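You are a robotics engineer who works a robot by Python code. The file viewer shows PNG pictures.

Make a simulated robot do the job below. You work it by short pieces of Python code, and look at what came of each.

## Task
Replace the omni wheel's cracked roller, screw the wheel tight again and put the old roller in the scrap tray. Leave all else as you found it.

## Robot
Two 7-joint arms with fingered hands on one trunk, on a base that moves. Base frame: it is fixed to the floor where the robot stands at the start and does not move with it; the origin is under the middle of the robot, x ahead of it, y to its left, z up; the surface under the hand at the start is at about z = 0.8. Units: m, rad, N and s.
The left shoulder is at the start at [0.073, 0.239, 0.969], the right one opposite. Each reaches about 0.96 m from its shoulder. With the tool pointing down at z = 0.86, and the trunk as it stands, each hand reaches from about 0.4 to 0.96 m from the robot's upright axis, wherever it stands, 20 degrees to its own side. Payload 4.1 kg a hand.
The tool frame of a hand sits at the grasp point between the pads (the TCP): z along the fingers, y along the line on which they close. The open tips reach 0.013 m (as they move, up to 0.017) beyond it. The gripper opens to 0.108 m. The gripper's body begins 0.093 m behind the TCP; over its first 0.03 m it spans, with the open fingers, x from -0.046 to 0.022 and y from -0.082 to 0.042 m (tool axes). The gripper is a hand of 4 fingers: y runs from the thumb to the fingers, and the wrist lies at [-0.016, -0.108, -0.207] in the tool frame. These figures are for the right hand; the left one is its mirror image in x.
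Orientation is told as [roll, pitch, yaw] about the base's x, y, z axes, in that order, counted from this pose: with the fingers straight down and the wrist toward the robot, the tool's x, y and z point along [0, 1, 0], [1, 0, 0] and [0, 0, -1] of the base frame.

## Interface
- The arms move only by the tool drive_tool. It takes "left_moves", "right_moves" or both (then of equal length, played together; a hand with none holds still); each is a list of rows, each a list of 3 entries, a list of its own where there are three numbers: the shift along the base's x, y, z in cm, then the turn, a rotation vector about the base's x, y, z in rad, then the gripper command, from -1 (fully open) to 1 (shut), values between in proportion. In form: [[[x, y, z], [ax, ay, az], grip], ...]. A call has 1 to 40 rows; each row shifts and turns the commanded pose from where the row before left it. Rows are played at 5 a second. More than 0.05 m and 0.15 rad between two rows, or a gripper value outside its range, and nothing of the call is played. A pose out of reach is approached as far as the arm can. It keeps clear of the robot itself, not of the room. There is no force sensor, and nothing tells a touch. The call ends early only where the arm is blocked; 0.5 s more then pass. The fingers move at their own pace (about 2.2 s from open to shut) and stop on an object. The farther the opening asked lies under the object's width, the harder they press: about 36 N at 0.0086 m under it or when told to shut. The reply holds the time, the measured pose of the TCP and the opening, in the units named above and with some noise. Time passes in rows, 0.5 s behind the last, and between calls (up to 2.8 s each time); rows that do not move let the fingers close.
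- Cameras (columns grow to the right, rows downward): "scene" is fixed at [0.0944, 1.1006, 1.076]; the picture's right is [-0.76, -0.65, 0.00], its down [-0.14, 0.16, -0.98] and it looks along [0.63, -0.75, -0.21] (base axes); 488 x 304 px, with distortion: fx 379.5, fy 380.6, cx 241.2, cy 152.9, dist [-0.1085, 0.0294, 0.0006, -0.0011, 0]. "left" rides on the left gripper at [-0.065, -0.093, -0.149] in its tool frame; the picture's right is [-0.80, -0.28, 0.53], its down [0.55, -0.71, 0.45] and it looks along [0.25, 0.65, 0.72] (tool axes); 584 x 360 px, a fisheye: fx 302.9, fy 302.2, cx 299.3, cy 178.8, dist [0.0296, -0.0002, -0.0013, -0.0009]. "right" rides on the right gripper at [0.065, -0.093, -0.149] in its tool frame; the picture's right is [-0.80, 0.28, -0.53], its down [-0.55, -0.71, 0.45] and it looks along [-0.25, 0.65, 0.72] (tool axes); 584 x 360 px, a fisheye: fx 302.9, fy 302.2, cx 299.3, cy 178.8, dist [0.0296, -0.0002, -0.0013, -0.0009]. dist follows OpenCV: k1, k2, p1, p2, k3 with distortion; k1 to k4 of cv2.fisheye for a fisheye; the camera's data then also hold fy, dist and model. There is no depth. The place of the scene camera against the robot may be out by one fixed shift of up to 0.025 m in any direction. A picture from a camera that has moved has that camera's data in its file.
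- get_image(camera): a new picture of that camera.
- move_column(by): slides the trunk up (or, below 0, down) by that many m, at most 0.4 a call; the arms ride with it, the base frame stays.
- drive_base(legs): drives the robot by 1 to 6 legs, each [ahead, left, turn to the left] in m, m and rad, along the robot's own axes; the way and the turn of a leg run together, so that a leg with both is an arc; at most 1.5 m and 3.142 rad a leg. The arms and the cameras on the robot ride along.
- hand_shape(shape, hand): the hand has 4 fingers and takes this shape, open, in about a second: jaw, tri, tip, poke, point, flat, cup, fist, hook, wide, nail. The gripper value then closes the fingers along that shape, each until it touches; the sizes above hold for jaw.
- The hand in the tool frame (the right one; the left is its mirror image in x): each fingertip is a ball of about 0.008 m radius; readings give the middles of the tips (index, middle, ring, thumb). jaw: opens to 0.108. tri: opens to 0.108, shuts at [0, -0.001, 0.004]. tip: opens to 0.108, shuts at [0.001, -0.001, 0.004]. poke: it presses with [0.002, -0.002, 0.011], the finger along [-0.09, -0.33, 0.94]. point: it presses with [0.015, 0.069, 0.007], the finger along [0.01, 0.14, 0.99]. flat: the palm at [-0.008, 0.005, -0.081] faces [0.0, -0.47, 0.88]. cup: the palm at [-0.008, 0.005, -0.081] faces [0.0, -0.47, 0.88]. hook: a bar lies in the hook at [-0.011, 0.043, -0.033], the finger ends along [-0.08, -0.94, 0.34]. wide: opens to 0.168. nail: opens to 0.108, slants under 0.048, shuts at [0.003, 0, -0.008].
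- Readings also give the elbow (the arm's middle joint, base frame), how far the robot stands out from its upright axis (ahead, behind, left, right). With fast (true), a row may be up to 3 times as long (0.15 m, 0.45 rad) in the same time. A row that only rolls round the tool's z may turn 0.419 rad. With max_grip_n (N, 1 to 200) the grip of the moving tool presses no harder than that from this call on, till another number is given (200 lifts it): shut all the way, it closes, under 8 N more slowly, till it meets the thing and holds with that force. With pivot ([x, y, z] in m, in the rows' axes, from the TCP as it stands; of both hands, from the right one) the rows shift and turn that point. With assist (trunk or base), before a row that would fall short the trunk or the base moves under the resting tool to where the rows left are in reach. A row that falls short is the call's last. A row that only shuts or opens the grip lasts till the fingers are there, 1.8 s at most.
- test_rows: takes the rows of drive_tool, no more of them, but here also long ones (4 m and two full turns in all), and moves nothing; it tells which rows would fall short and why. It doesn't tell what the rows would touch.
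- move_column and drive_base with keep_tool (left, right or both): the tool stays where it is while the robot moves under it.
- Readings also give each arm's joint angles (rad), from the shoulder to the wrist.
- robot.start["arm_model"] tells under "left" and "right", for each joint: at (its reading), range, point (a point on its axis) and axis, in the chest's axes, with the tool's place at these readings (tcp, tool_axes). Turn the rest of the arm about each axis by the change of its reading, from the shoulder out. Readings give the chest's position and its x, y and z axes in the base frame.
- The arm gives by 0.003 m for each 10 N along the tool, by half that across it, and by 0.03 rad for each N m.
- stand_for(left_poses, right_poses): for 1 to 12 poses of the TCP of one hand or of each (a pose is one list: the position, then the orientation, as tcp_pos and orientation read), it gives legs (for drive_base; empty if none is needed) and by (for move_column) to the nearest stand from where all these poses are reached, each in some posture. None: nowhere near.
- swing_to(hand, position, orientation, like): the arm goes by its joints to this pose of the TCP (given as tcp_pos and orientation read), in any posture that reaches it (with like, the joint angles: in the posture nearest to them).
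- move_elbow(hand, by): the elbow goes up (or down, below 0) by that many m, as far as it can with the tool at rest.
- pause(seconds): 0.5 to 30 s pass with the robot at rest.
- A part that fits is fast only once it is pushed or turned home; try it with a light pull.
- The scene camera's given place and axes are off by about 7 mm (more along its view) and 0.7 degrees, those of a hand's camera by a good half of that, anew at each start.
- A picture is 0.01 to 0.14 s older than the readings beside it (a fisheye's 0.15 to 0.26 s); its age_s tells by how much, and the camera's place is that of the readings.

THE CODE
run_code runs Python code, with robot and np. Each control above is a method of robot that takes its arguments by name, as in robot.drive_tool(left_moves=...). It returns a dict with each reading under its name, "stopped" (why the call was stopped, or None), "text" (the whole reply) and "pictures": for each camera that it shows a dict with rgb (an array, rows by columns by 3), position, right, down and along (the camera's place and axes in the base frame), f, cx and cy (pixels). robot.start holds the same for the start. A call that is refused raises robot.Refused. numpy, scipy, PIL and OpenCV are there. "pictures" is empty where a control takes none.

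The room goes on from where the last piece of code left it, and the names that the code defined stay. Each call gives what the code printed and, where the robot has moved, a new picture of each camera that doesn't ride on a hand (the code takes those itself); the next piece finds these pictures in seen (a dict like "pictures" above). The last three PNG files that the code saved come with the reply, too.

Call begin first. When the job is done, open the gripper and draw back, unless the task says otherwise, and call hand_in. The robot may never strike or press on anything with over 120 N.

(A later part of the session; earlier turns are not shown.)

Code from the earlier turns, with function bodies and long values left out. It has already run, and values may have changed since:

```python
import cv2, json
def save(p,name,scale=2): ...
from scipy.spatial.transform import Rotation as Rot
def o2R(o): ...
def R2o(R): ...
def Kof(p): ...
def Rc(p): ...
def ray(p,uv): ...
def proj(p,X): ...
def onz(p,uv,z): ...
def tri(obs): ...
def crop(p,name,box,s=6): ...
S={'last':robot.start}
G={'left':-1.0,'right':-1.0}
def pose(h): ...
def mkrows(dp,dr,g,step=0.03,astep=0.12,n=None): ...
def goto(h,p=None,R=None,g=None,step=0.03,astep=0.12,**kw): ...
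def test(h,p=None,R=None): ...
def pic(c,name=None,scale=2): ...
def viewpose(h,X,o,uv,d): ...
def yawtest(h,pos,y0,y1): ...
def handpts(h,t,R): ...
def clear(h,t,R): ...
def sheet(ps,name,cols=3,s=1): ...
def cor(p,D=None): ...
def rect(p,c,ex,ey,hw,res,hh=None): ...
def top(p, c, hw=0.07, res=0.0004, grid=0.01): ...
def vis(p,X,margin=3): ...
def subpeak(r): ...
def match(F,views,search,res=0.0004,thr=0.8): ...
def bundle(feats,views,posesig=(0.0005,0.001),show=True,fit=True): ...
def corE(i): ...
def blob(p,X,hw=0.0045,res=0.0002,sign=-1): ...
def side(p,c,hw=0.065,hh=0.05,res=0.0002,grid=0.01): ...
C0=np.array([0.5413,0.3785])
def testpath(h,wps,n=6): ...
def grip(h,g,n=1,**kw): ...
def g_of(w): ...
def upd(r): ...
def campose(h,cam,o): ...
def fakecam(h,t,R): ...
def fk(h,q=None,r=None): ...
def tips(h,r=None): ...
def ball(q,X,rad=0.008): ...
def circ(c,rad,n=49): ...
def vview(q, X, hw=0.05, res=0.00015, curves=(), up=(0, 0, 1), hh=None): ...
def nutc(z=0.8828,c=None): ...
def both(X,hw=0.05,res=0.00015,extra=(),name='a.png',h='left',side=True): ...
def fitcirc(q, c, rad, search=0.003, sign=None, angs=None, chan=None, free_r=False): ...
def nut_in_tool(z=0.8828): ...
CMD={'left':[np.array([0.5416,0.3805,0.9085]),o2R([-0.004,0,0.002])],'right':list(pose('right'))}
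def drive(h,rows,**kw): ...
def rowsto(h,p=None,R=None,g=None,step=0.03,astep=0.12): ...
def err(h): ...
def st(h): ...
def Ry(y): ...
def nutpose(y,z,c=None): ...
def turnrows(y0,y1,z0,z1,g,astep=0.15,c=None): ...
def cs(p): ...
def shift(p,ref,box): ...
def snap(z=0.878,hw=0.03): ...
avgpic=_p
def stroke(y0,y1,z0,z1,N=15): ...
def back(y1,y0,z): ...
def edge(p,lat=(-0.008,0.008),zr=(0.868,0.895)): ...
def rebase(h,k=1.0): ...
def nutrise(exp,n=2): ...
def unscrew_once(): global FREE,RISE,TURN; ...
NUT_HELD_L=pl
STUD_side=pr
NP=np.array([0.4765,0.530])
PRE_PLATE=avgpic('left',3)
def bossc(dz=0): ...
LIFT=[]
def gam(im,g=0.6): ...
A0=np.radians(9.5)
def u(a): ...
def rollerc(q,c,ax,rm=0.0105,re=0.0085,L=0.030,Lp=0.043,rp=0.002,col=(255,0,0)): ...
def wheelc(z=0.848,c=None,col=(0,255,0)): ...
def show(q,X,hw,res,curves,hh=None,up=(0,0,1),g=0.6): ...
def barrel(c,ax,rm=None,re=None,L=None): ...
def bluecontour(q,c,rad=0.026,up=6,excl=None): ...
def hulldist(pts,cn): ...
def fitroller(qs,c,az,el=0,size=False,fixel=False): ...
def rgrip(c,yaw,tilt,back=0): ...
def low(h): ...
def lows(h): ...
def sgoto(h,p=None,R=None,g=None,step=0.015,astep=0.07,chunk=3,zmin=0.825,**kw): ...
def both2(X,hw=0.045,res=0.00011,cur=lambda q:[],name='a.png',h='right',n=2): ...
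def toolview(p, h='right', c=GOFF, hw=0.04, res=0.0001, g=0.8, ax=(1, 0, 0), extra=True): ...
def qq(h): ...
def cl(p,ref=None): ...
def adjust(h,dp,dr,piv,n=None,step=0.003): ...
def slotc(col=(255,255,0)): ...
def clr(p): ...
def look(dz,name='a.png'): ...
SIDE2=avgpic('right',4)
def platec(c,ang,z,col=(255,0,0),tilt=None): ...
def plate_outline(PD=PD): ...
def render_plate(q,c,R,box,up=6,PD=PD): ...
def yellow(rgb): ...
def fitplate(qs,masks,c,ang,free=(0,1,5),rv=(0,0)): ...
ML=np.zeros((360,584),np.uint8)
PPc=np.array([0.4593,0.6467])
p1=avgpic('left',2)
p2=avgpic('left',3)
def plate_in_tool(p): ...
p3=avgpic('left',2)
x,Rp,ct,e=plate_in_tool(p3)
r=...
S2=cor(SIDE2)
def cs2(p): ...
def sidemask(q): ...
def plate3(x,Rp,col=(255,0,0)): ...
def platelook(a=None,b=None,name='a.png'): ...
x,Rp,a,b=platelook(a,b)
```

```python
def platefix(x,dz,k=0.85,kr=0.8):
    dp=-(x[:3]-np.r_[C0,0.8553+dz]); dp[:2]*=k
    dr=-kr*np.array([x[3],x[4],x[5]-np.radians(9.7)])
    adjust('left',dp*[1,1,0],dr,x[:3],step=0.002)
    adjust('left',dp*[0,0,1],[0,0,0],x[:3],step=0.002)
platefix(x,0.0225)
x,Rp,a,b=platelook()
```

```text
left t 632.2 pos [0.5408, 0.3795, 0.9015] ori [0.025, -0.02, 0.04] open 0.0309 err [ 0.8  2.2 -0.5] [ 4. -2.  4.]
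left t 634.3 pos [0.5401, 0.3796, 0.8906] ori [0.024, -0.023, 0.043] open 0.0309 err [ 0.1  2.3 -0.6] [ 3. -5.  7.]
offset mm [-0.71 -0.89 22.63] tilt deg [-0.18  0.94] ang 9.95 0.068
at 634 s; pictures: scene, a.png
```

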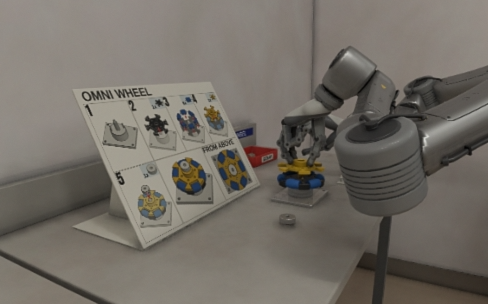

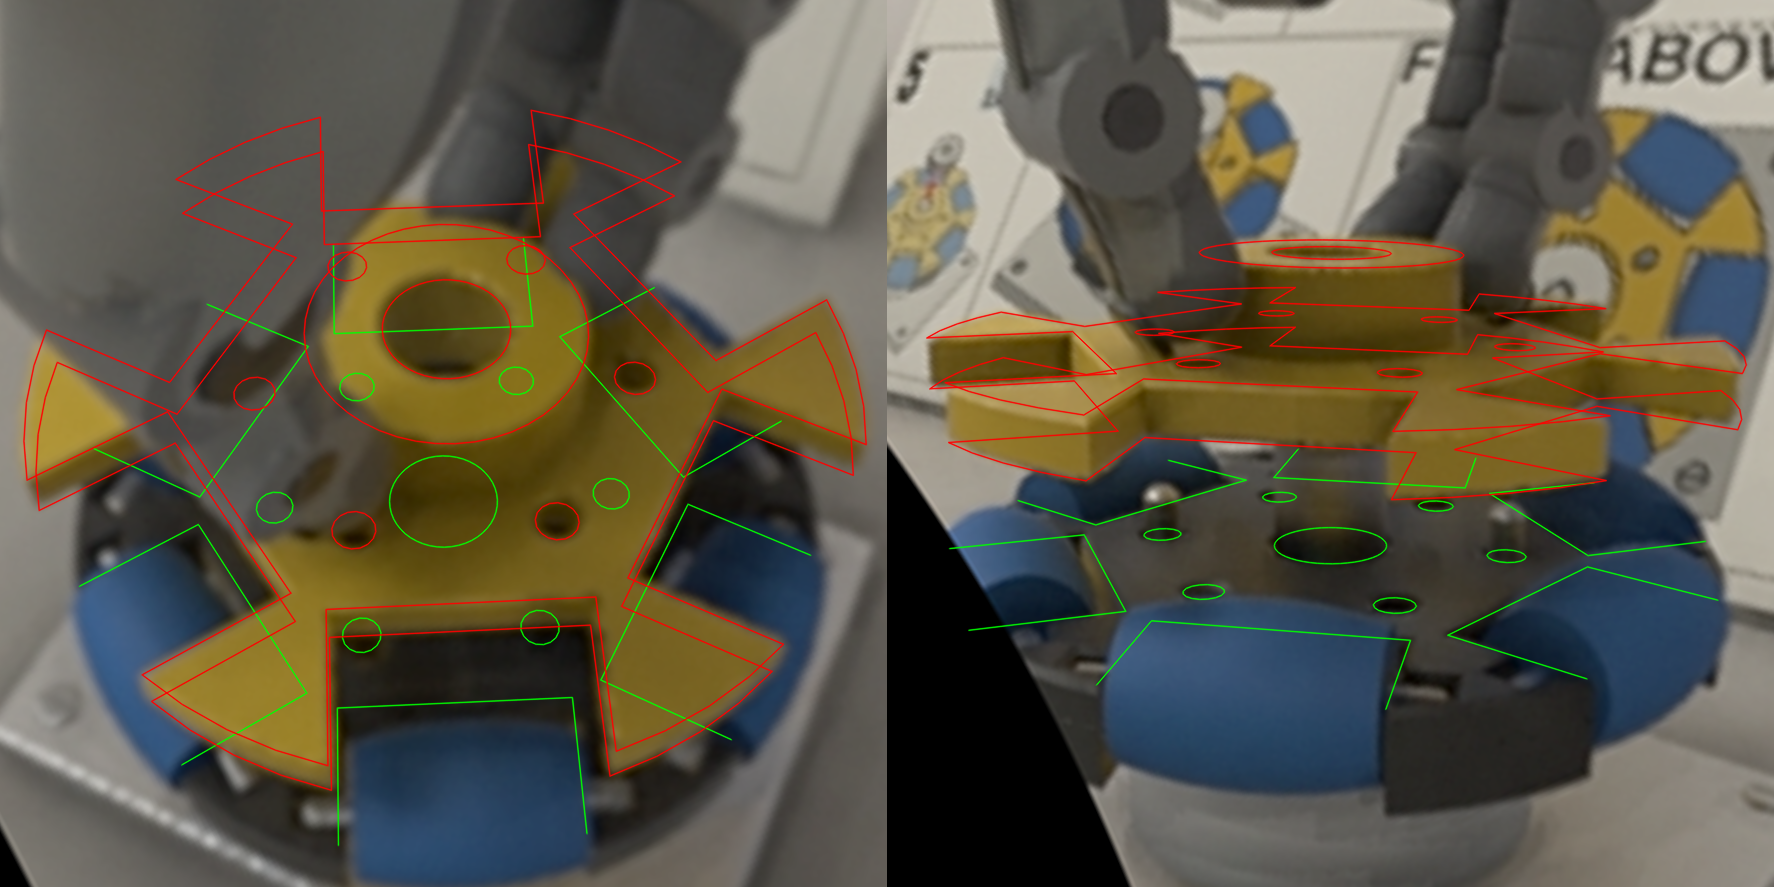

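```python
def moved(q,d):
    q=dict(q); q['position']=q['position']+np.r_[d[0],d[1],0]; return q
xr,_,e=fitplate([cor(PRE_PLATE)],[ML],np.r_[C0,0.8553],A0); print(xr,np.degrees(xr[5]))
LR=moved(cor(PRE_PLATE),C0-xr[:2])
BF=[np.array([0.5025,0.3125,0.808]),np.array([0.483,0.428,0.808])]
def regleft(p,ref=None,verbose=True):
    ref=LR if ref is None else ref; q=cor(p); ds=[]
    for X in BF:
        T=rect(ref,X,[1,0,0],[0,1,0],0.009,0.0002).astype(np.float32); I=rect(q,X,[1,0,0],[0,1,0],0.014,0.0002).astype(np.float32)
        s,mx=subpeak(cv2.matchTemplate(I,T,cv2.TM_CCOEFF_NORMED))
        if verbose: print('   reg',None if s is None else (s*0.2).round(2),round(mx,2))
        if s is not None and mx>0.75: ds.append(s*0.0002)
    return moved(q,-np.mean(ds,0)) if ds else q
def platelook(a=None,b=None,name='a.png'):
    if a is None: a,b=avgpic('left',3),avgpic('right',3)
    qa,qb=regleft(a),cs2(b); t,R=pose('left')
    x,Rp,e=fitplate([qa,qb],[ML,sidemask(qb)],t+R@[0,0,0.0125],A0,free=(0,1,2,3,4,5))
    print('offset mm',((x[:3]-np.r_[C0,0.8553])*1000).round(2),'tilt deg',np.degrees(x[3:5]).round(2),'ang',np.degrees(x[5]).round(2),round(e,3))
    X=[*C0,0.5*(x[2]+0.848)]
    sheet([show(q,X,0.062,0.00014,wheelc()+plate3(x,Rp),g=0.75) for q in (qa,qb)],name,cols=2)
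    return x,Rp,a,b
x,Rp,a,b=platelook(a,b)
sheet([top(q,[0.51,0.37,0.808],0.075,0.0003) for q in (LR,cor(a))],'b.png',cols=2)
```

```text
[0.5417 0.3767 0.8553 0.     0.     0.1706] 9.7761405034507
   reg [-0.73 -1.75] 0.98
   reg [-1.25 -1.04] 0.97
offset mm [ 0.36  0.57 22.38] tilt deg [0.11 0.68] ang 10.11 0.065
at 634 s; pictures: a.png, b.png
```

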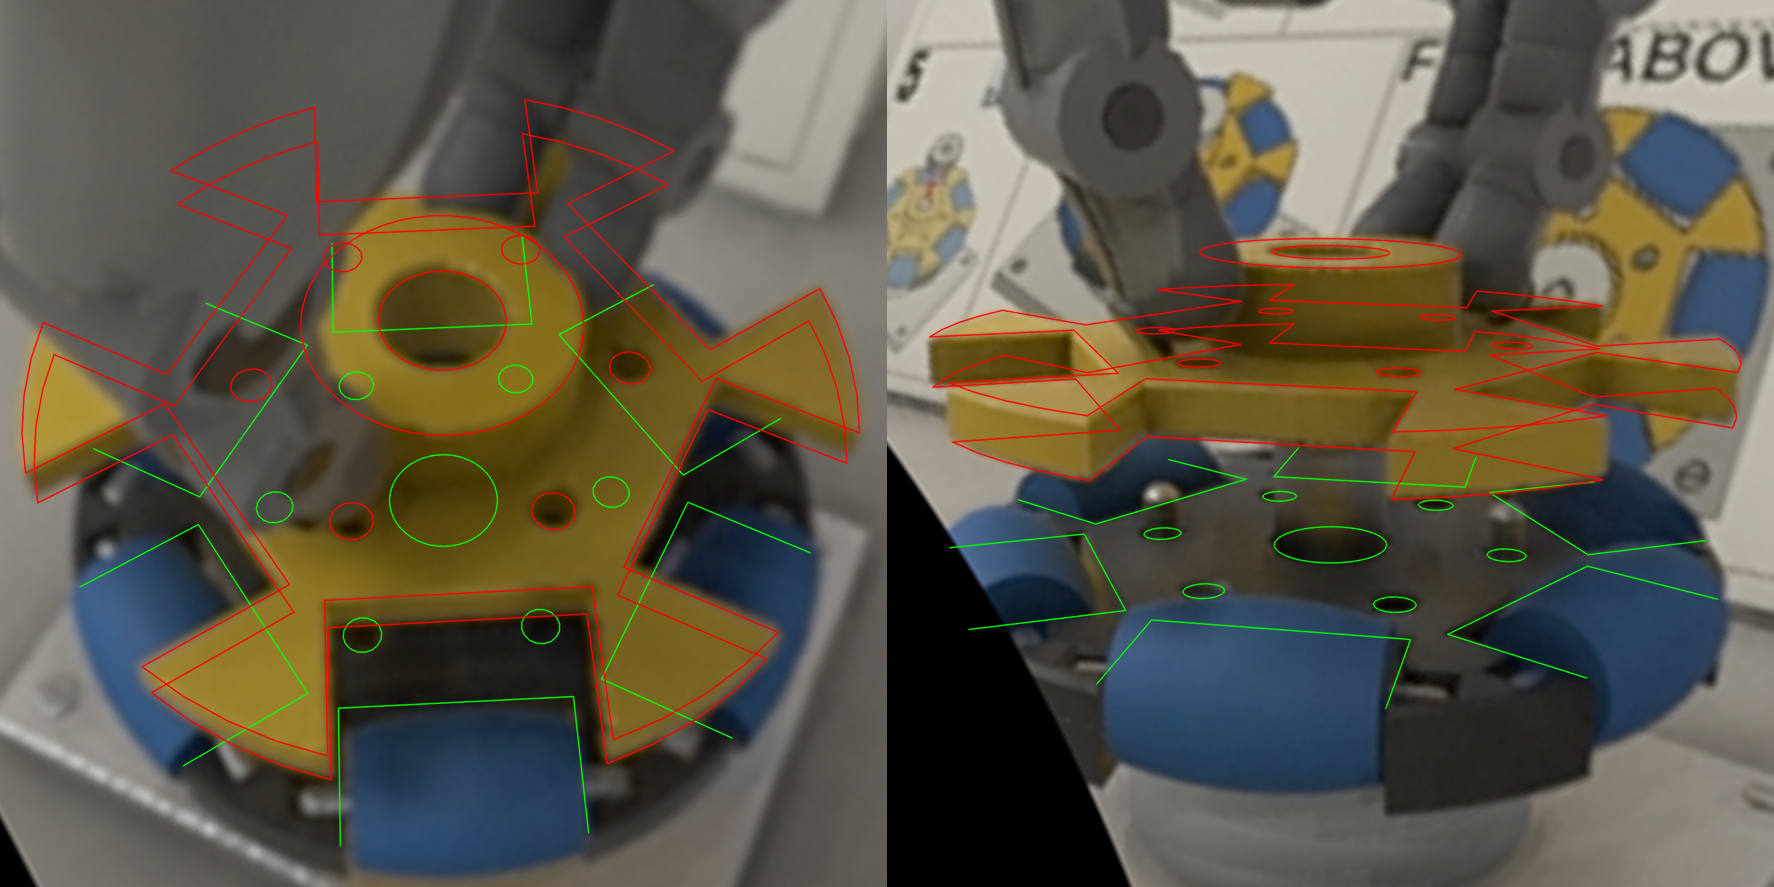

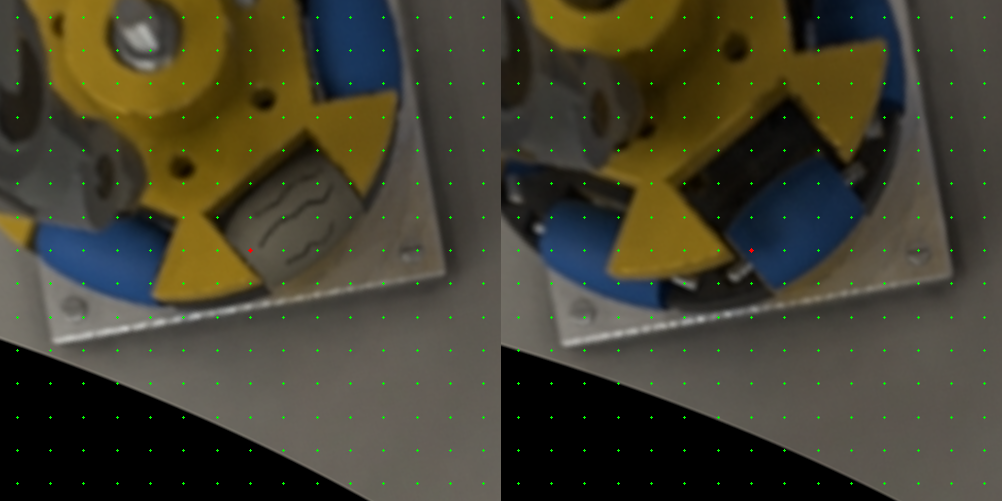

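```python
platefix(x,0.012,k=0.8,kr=0.6)
x,Rp,a,b=platelook(); print(S['last']['left_fingertips'])
```

```text
left t 635.5 pos [0.5388, 0.3793, 0.8902] ori [0.024, -0.03, 0.033] open 0.0303 err [-0.8  2.4 -0.9] [ 4. -5.  1.]
left t 637.8 pos [0.5393, 0.3787, 0.8808] ori [0.021, -0.03, 0.031] open 0.0303 err [-0.3  1.8  0. ] [ 1. -5. -1.]
   reg [0.21 0.19] 0.98
   reg [ 0.25 -0.47] 0.98
offset mm [-0.31  0.42 12.16] tilt deg [-0.49 -1.26] ang 9.32 0.093
[[-0.0093, 0.022, 0.0051], [0.0093, 0.0236, 0.0046], [0.0265, -0.0042, -0.0708], [0.0015, -0.0232, 0.0033]]
at 638 s; pictures: scene, a.png
```

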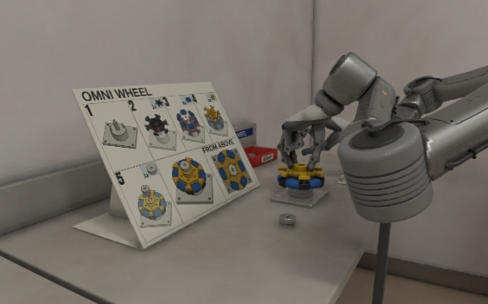

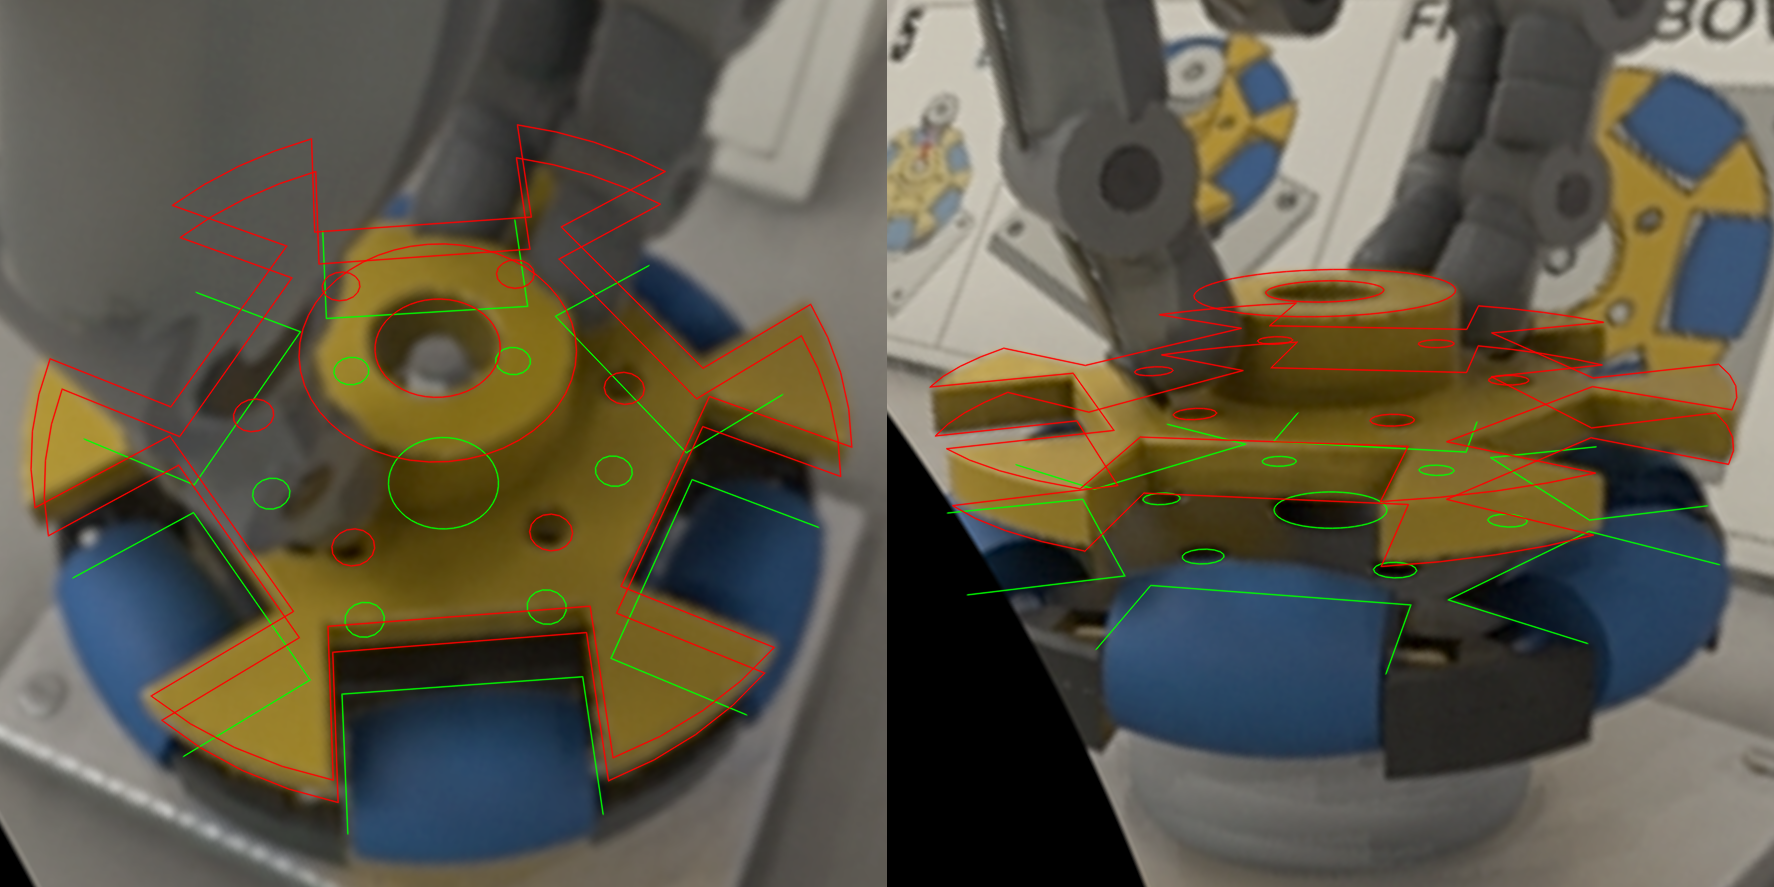

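```python
adjust('left',[0,-0.0002,-0.007],[0,0,0.003],x[:3],step=0.0012)
a,b=avgpic('left',3),avgpic('right',3); print(S['last']['left_fingertips'],lows('left'))
ims=[show(q,[*C0,0.855],0.062,0.00016,[],g=0.75,hh=0.05) for q in (regleft(a),cs2(b))]
if err('left')[0][2]<2:
    adjust('left',[0,0,-0.0052],[0,0,0],x[:3],step=0.001)
    a,b=avgpic('left',3),avgpic('right',3); print(S['last']['left_fingertips'])
    ims+=[show(q,[*C0,0.855],0.062,0.00016,[],g=0.75,hh=0.05) for q in (regleft(a),cs2(b))]
sheet(ims,'a.png',cols=2)
```

```text
left t 639.8 pos [0.5386, 0.3772, 0.8744] ori [0.021, -0.032, 0.042] open 0.03 err [-1.   0.5  0.6] [ 1. -7.  7.]
[[-0.0093, 0.022, 0.0051], [0.0093, 0.0236, 0.0046], [0.0265, -0.0042, -0.0708], [0.0015, -0.0232, 0.0033]] {'elbow': ([0.25, 0.65], 0.878), 'motor': ([0.35, 0.34], 0.984), 'cap': ([0.45, 0.4], 1.066), 'fore': ([0.31, 0.56], 0.924)}
   reg [-0.13 -1.13] 0.97
   reg [-0.4 -1.5] 0.98
left t 641.9 pos [0.5386, 0.3779, 0.8679] ori [0.021, -0.03, 0.042] open 0.03 err [-1.   1.2 -0.7] [ 1. -5.  7.]
[[-0.0093, 0.022, 0.0051], [0.0093, 0.0236, 0.0046], [0.0265, -0.0042, -0.0708], [0.0015, -0.0232, 0.0033]]
   reg [ 0.12 -0.58] 0.98
   reg [ 0.44 -2.13] 0.98
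at 642 s; pictures: scene, a.png
```

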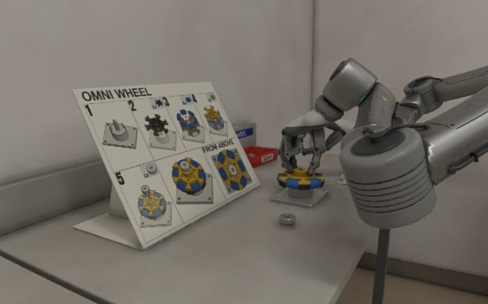

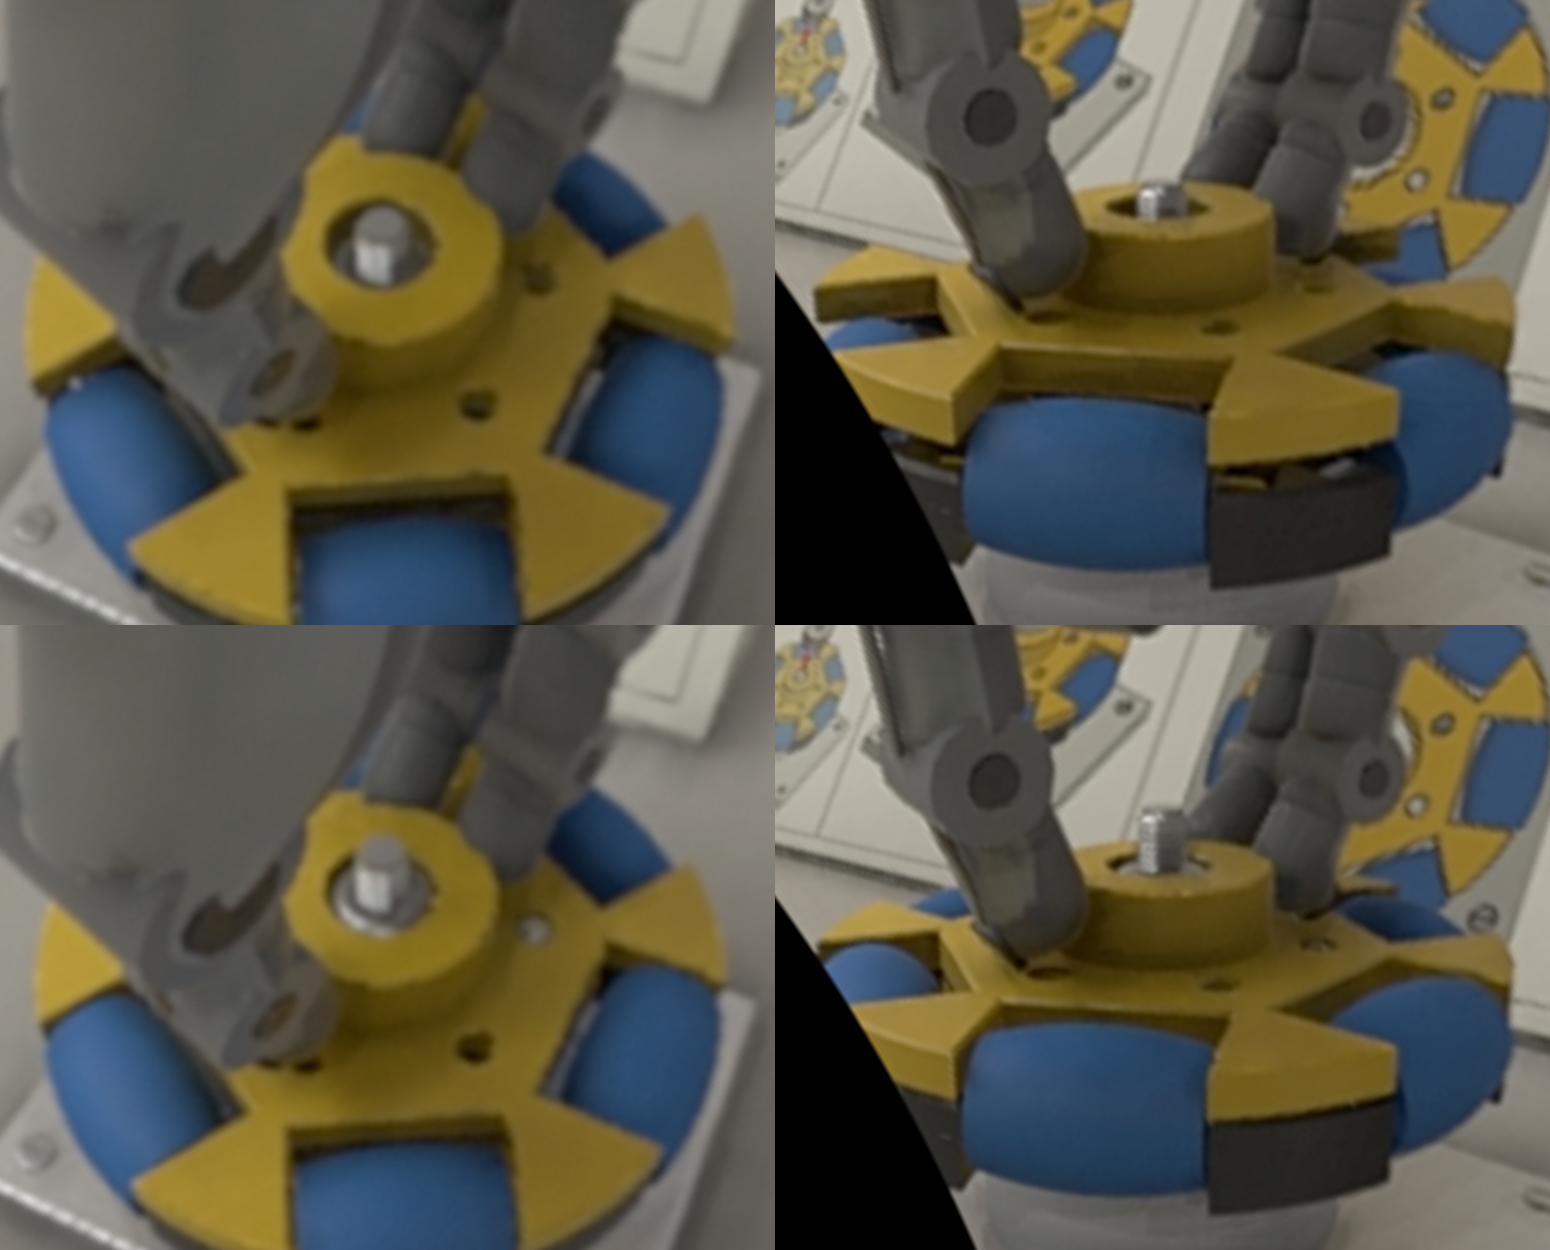

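```python
adjust('left',[0,0,-0.0015],[0,0,0],x[:3],step=0.001)
adjust('left',[0,0,0.001],[0,0,0],x[:3],step=0.001)
for w in [0.036,0.042,0.048]: grip('left',g_of(w),2)
t=CMD['left'][0].copy(); t[2]=0.92
r=sgoto('left',t,step=0.006,chunk=10); upd(robot.pause(seconds=0.6))
a,b=avgpic('left',3),avgpic('right',4); STUD2=b
sheet([show(q,[*C0,0.858],0.062,0.00014,bossc(),g=0.8,hh=0.035) for q in (cs(STUD_side),cs2(b))],'a.png',cols=2)
save(a,'left.png',2)
```

```text
left t 642.9 pos [0.5387, 0.3779, 0.8678] ori [0.021, -0.028, 0.042] open 0.03 err [-0.9  1.2  0.7] [ 1. -3.  7.]
left t 644.0 pos [0.5387, 0.3779, 0.8678] ori [0.021, -0.028, 0.042] open 0.03 err [-0.9  1.2 -0.3] [ 1. -3.  7.]
left t 649.7 pos [0.5386, 0.3775, 0.9185] ori [0.021, -0.033, 0.043] open 0.0471 err [-1.   0.8 -1.5] [ 1. -8.  8.]
    {'elbow': ([0.26, 0.66], 0.906), 'motor': ([0.35, 0.34], 1.03), 'cap': ([0.45, 0.4], 1.113), 'fore': ([0.32, 0.57], 0.961)}
at 650 s; pictures: scene, a.png, left.png
```

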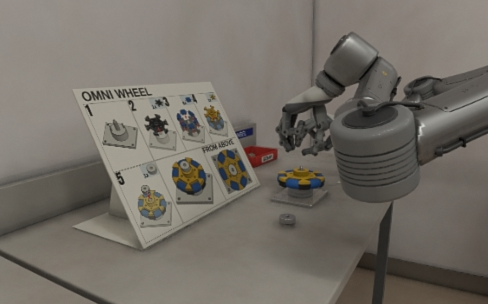

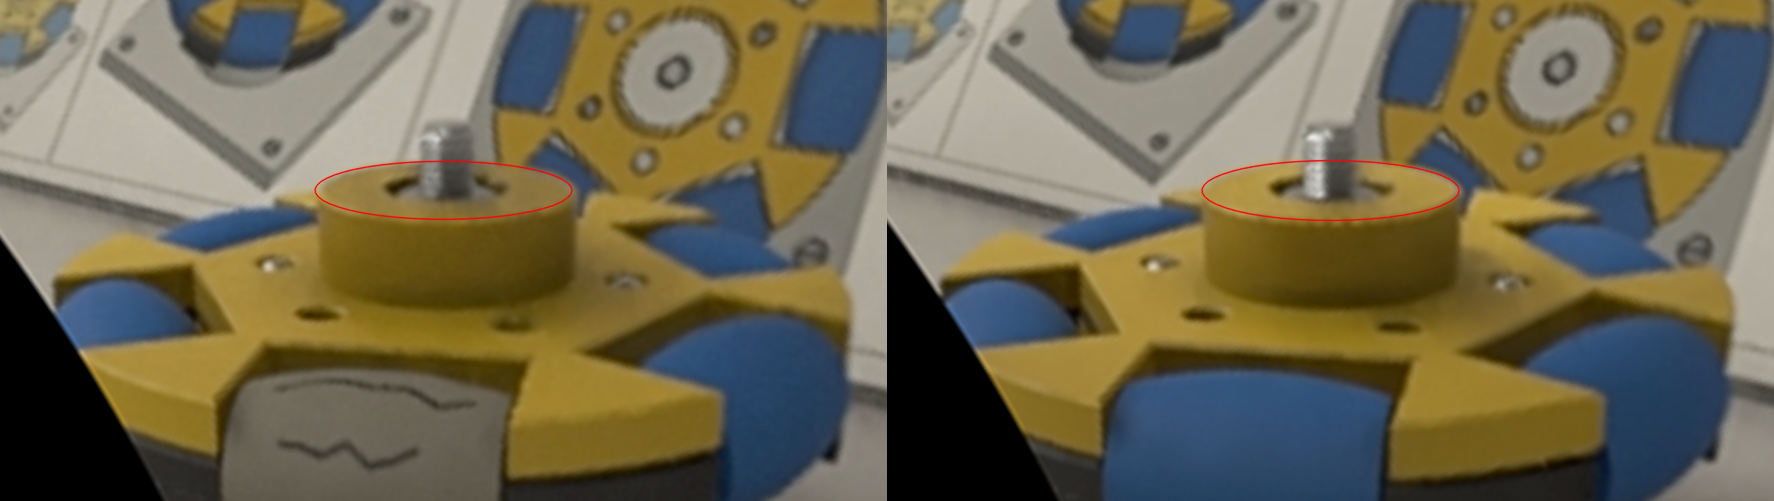

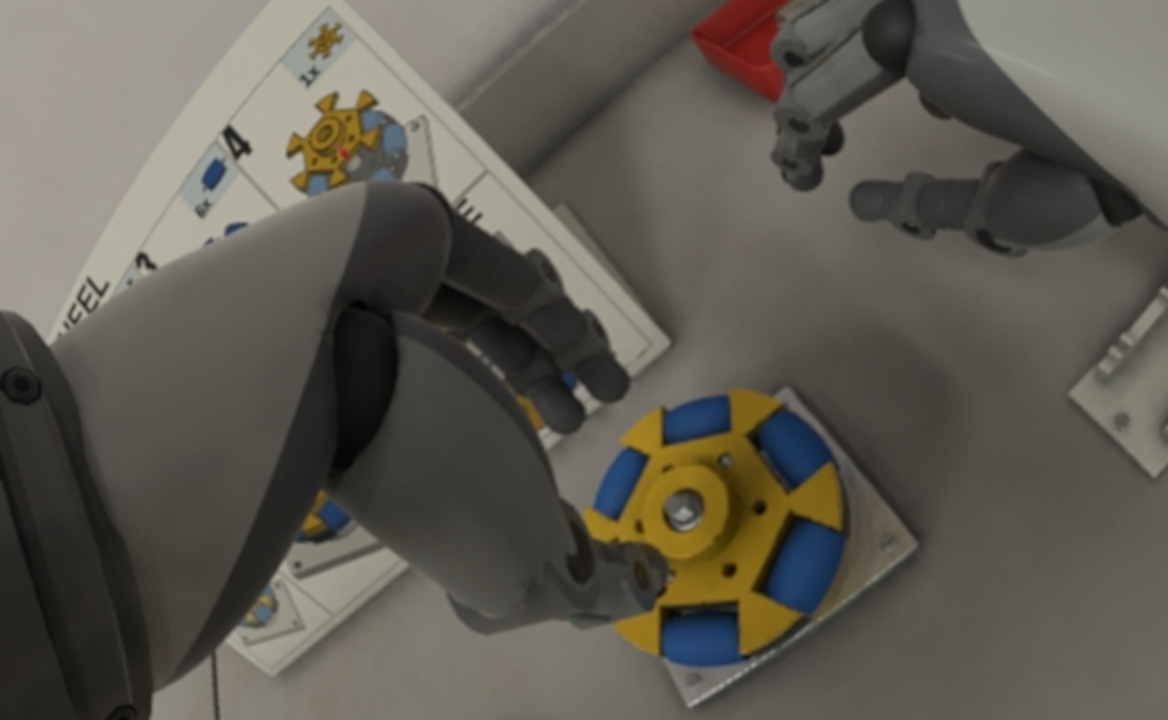

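```python
CMD['left'][1]=Rot.from_rotvec([0.002,-0.005,0.005]).as_matrix()@CMD['left'][1]; CMD['left'][0]+=[-0.0007,0.001,-0.0004]
r=sgoto('left',*nutpose(-0.4,0.92,NP),step=0.02,chunk=4,g=g_of(0.05)); qq('left')
r=sgoto('left',*nutpose(-0.4,0.845,NP),step=0.012,chunk=3); upd(robot.pause(seconds=0.5)); st('left')
p=avgpic('left',2); c,_,sc=fitcirc(cor(p),[*NP,0.8142],0.004,0.004,sign=1); t,R=pose('left'); print(c,sc,R.T@(c-t))
r=sgoto('left',*nutpose(-0.4,0.822,NP),step=0.006,chunk=4); upd(robot.pause(seconds=0.5)); st('left')
p2=avgpic('left',2); c,_,sc=fitcirc(cor(p2),[*NP,0.8142],0.004,0.004,sign=1); t,R=pose('left'); print(c,sc,R.T@(c-t))
sheet([vview(cor(q),[*NP,0.81],0.04,0.00012,nutc(0.8142,NP)) for q in (p,p2)],'a.png',cols=2)
```

```text
left t 653.5 pos [0.4782, 0.5321, 0.9191] ori [0.001, 0.0, -0.4] open 0.0485 err [ 2.5  2.2 -0.9] [ 1. -0.  0.]
    {'elbow': ([0.07, 0.74], 1.021), 'motor': ([0.31, 0.51], 1.063), 'cap': ([0.41, 0.62], 1.094), 'fore': ([0.17, 0.69], 1.051)}
   q [-0.    1.57  0.    2.32  1.31 -0.97  0.43]
left t 656.0 pos [0.4772, 0.5309, 0.845] ori [-0.001, 0.0, -0.4] open 0.0485 err [ 1.5  1.  -0. ] [-1.  0. -0.]
    {'elbow': ([0.07, 0.74], 0.966), 'motor': ([0.31, 0.51], 0.989), 'cap': ([0.41, 0.62], 1.02), 'fore': ([0.17, 0.69], 0.986)}
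left t 656.5 pos [0.4768, 0.5305, 0.8446] ori [0.001, 0.0, -0.4] open 0.0485 err [ 1.1  0.6 -0.4] [ 1. -0. -0.]
[0.4765 0.53   0.8142] 0.5354950887459365 [-0.0006 -0.0001  0.0304]
left t 657.7 pos [0.4764, 0.5312, 0.8221] ori [0.001, 0.0, -0.4] open 0.0485 err [0.7 1.3 0.1] [ 1. -0. -0.]
    {'elbow': ([0.07, 0.73], 0.948), 'motor': ([0.31, 0.51], 0.966), 'cap': ([0.41, 0.61], 0.997), 'fore': ([0.17, 0.69], 0.965)}
left t 658.2 pos [0.4766, 0.5315, 0.8216] ori [0.001, 0.0, -0.4] open 0.0485 err [ 0.9  1.6 -0.4] [ 1. -0. -0.]
[0.477  0.5298 0.8142] 0.4981474952422514 [-0.0015  0.001   0.0074]
at 658 s; pictures: scene, a.png
```

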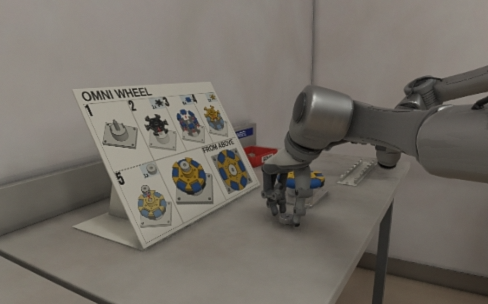

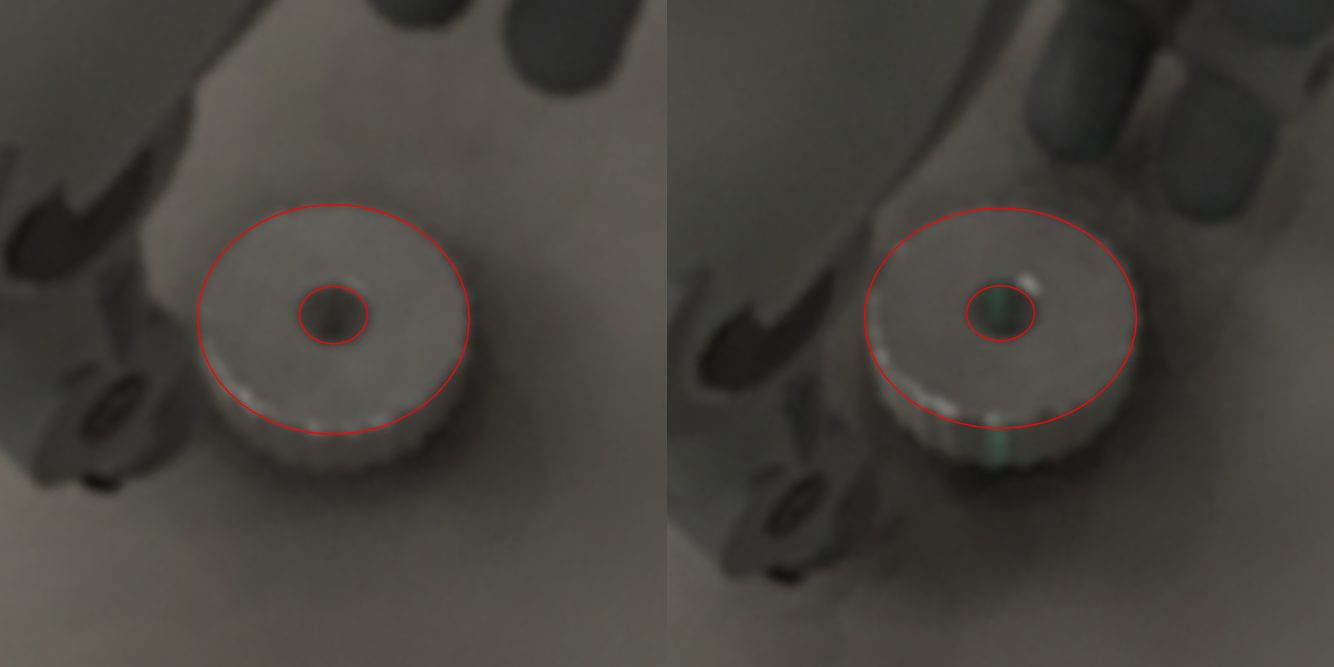

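```python
CMD['left'][0]+=[0.0005,0.001,-0.0002]
r=sgoto('left',*nutpose(-0.4,0.8138,NP),step=0.003,chunk=4); upd(robot.pause(seconds=0.5)); st('left')
grip('left',g_of(0.036),2)
r=grip('left',1.0,1,max_grip_n=6); r=upd(robot.pause(seconds=2)); st('left'); print(r['left_fingertips'])
r=grip('left',1.0,2,max_grip_n=10); r=upd(robot.pause(seconds=1)); st('left'); print(r['left_fingertips'])
r=sgoto('left',*nutpose(-0.4,0.83,NP),step=0.004,chunk=4); upd(robot.pause(seconds=0.5)); print(S['last']['left_fingertips'])
p=avgpic('left',2)
sheet([NUT_HELD_L['rgb'][170:310,240:380],p['rgb'][170:310,240:380]],'a.png',cols=2,s=5)
```

```text
left t 659.0 pos [0.4769, 0.5295, 0.8123] ori [-0.001, 0.0, -0.4] open 0.0485 err [ 1.2 -0.4 -1.5] [-1.  0. -0.]
    {'elbow': ([0.07, 0.73], 0.941), 'motor': ([0.31, 0.51], 0.958), 'cap': ([0.41, 0.61], 0.989), 'fore': ([0.17, 0.69], 0.957)}
left t 659.5 pos [0.4768, 0.5296, 0.8123] ori [0.001, -0.002, -0.4] open 0.0485 err [ 1.1 -0.3 -1.5] [ 0. -2.  0.]
left t 664.1 pos [0.4768, 0.5298, 0.8122] ori [0.001, 0.0, -0.4] open 0.0237 err [ 1.1 -0.1 -1.6] [ 1. -0. -0.]
[[-0.0099, 0.0185, 0.0055], [0.0089, 0.02, 0.0044], [0.0268, -0.0038, -0.0715], [0.0014, -0.0221, 0.0032]]
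left t 666.0 pos [0.4768, 0.5298, 0.8123] ori [0.001, 0.0, -0.4] open 0.0217 err [ 1.1 -0.1 -1.5] [ 1. -0. -0.]
[[-0.0099, 0.0185, 0.0055], [0.0095, 0.0186, 0.0041], [0.0268, -0.0038, -0.0715], [0.0014, -0.0221, 0.0032]]
left t 668.0 pos [0.4746, 0.5303, 0.8289] ori [0.001, 0.0, -0.4] open 0.0217 err [-1.1  0.4 -1.1] [ 1. -0. -0.]
    {'elbow': ([0.07, 0.74], 0.954), 'motor': ([0.31, 0.51], 0.974), 'cap': ([0.41, 0.61], 1.005), 'fore': ([0.17, 0.69], 0.972)}
[[-0.0092, 0.0183, 0.0043], [0.0095, 0.0186, 0.0041], [0.0268, -0.0038, -0.0715], [0.0014, -0.0221, 0.0032]]
at 668 s; pictures: scene, a.png
```

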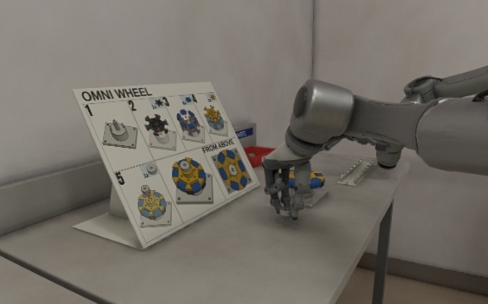

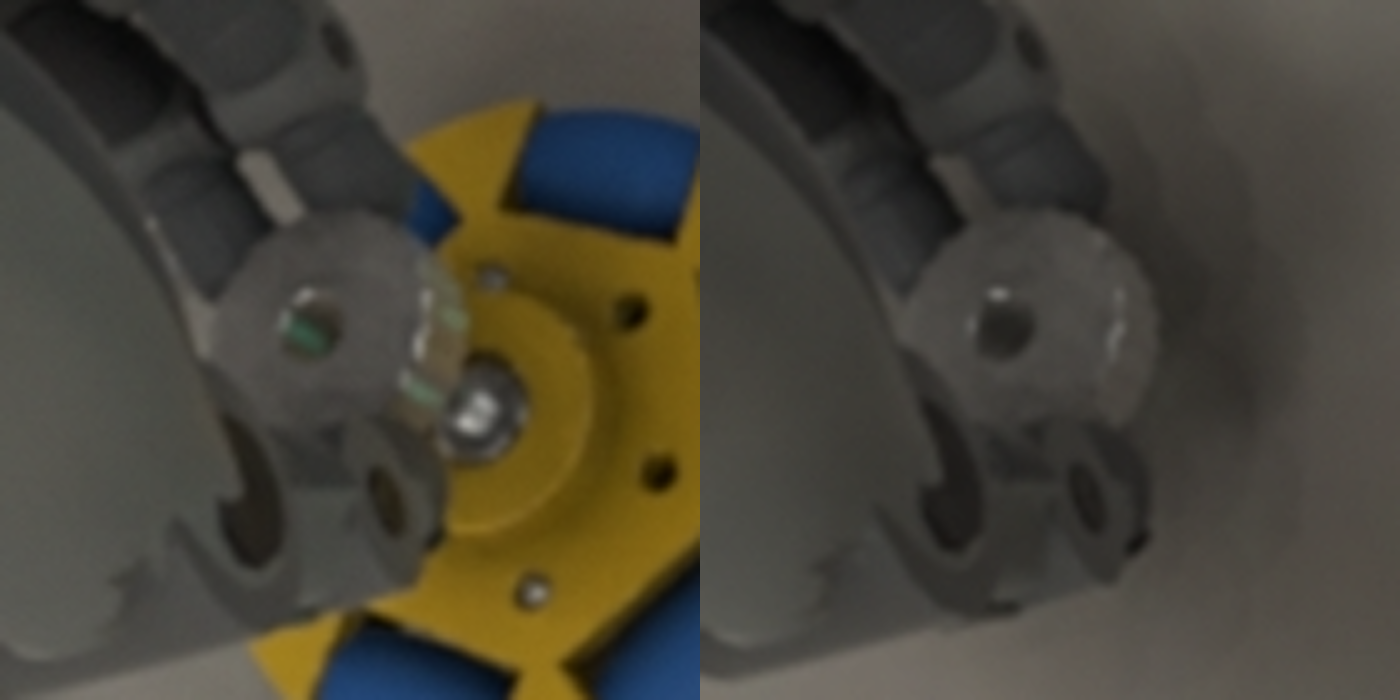

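```python
r=sgoto('left',*nutpose(-0.4,0.915,NP),step=0.012,chunk=4)
r=sgoto('left',*nutpose(-0.6,0.915),step=0.012,chunk=4); qq('left')
r=sgoto('left',*nutpose(-0.6,0.895),step=0.005,chunk=4); upd(robot.pause(seconds=0.6)); st('left')
def nut3(c,col=(255,0,0)):
    c=np.array(c); return [(circ(c,0.0157),col),(circ(c,0.0039),col),(circ(c-[0,0,0.010],0.0157),col),(circ(c-[0,0,0.0142],0.008),col)]
def studc(col=(0,255,0)): return [(circ([*C0,0.8755],0.0035),col),(circ([*C0,0.867],0.0177),col)]
def nutlook(ztop,name='a.png'):
    a,b=avgpic('left',3),avgpic('right',3); qa,qb=regleft(a),cs2(b)
    c,_,sc=fitcirc(qa,[*C0,ztop],0.0039,0.004,sign=1); print('nut top centre offset mm',((c[:2]-C0)*1000).round(2),round(sc,2))
    sheet([show(q,[*C0,0.881],0.03,0.00007,nut3(c)+studc(),g=0.8) for q in (qa,qb)],name,cols=2)
    return c,qa,qb
c,qa,qb=nutlook(0.896)
```

```text
left t 671.1 pos [0.4752, 0.5311, 0.9149] ori [0.001, 0.0, -0.4] open 0.0217 err [-0.5  1.2 -0.1] [ 1. -0. -0.]
    {'elbow': ([0.07, 0.74], 1.021), 'motor': ([0.31, 0.51], 1.057), 'cap': ([0.41, 0.61], 1.09), 'fore': ([0.17, 0.69], 1.049)}
left t 675.9 pos [0.5394, 0.3781, 0.9134] ori [-0.001, 0.001, -0.598] open 0.0216 err [-1.1 -0.5 -1.6] [-0.  1.  2.]
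    {'elbow': ([0.23, 0.69], 0.935), 'motor': ([0.37, 0.4], 1.055), 'cap': ([0.49, 0.47], 1.093), 'fore': ([0.3, 0.61], 0.988)}
   q [ 0.64  1.19 -0.51  2.29  1.15 -1.25  0.5 ]
left t 677.9 pos [0.5402, 0.3783, 0.8944] ori [-0.001, 0.001, -0.598] open 0.0216 err [-0.3 -0.3 -0.6] [-0.  1.  2.]
    {'elbow': ([0.22, 0.69], 0.923), 'motor': ([0.37, 0.4], 1.035), 'cap': ([0.49, 0.47], 1.072), 'fore': ([0.3, 0.61], 0.973)}
left t 678.5 pos [0.5401, 0.3782, 0.8944] ori [-0.003, 0.001, -0.598] open 0.0216 err [-0.4 -0.4 -0.6] [-2.  3.  2.]
   reg [-0.81 -0.03] 0.9
   reg [-0.49 -1.17] 0.68
nut top centre offset mm [-1.5   1.29] 0.42
at 678 s; pictures: scene, a.png
```

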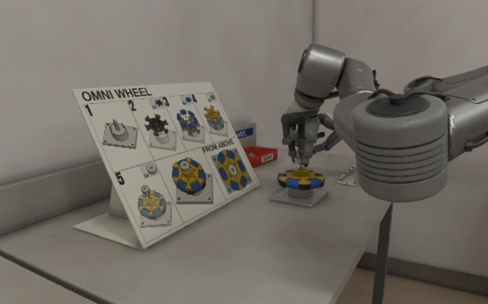

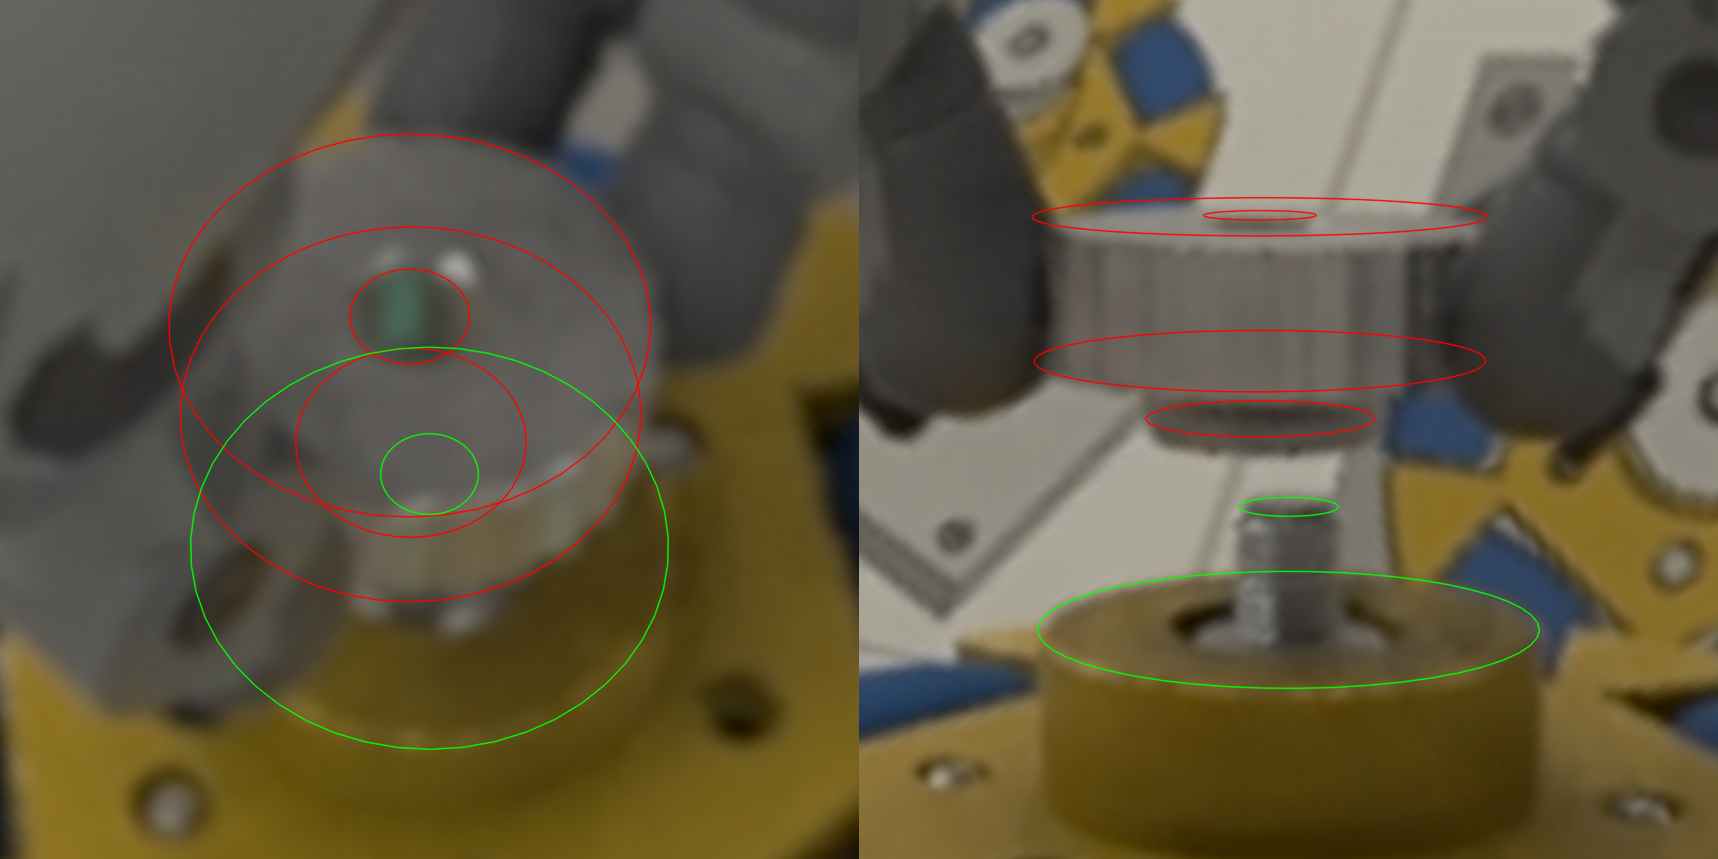

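```python
adjust('left',[0.0013,-0.00135,-0.003],[0,0,0],[*C0,0.89],step=0.001)
c,qa,qb=nutlook(0.8925)
```

```text
left t 680.4 pos [0.5421, 0.3771, 0.892] ori [-0.003, 0.001, -0.598] open 0.0216 err [ 0.3 -0.1  0. ] [-2.  3.  2.]
   reg [-0.92 -0.15] 0.88
   reg [-0.42 -1.89] 0.65
nut top centre offset mm [ 1.02 -0.24] 0.39
at 680 s; pictures: scene, a.png
```

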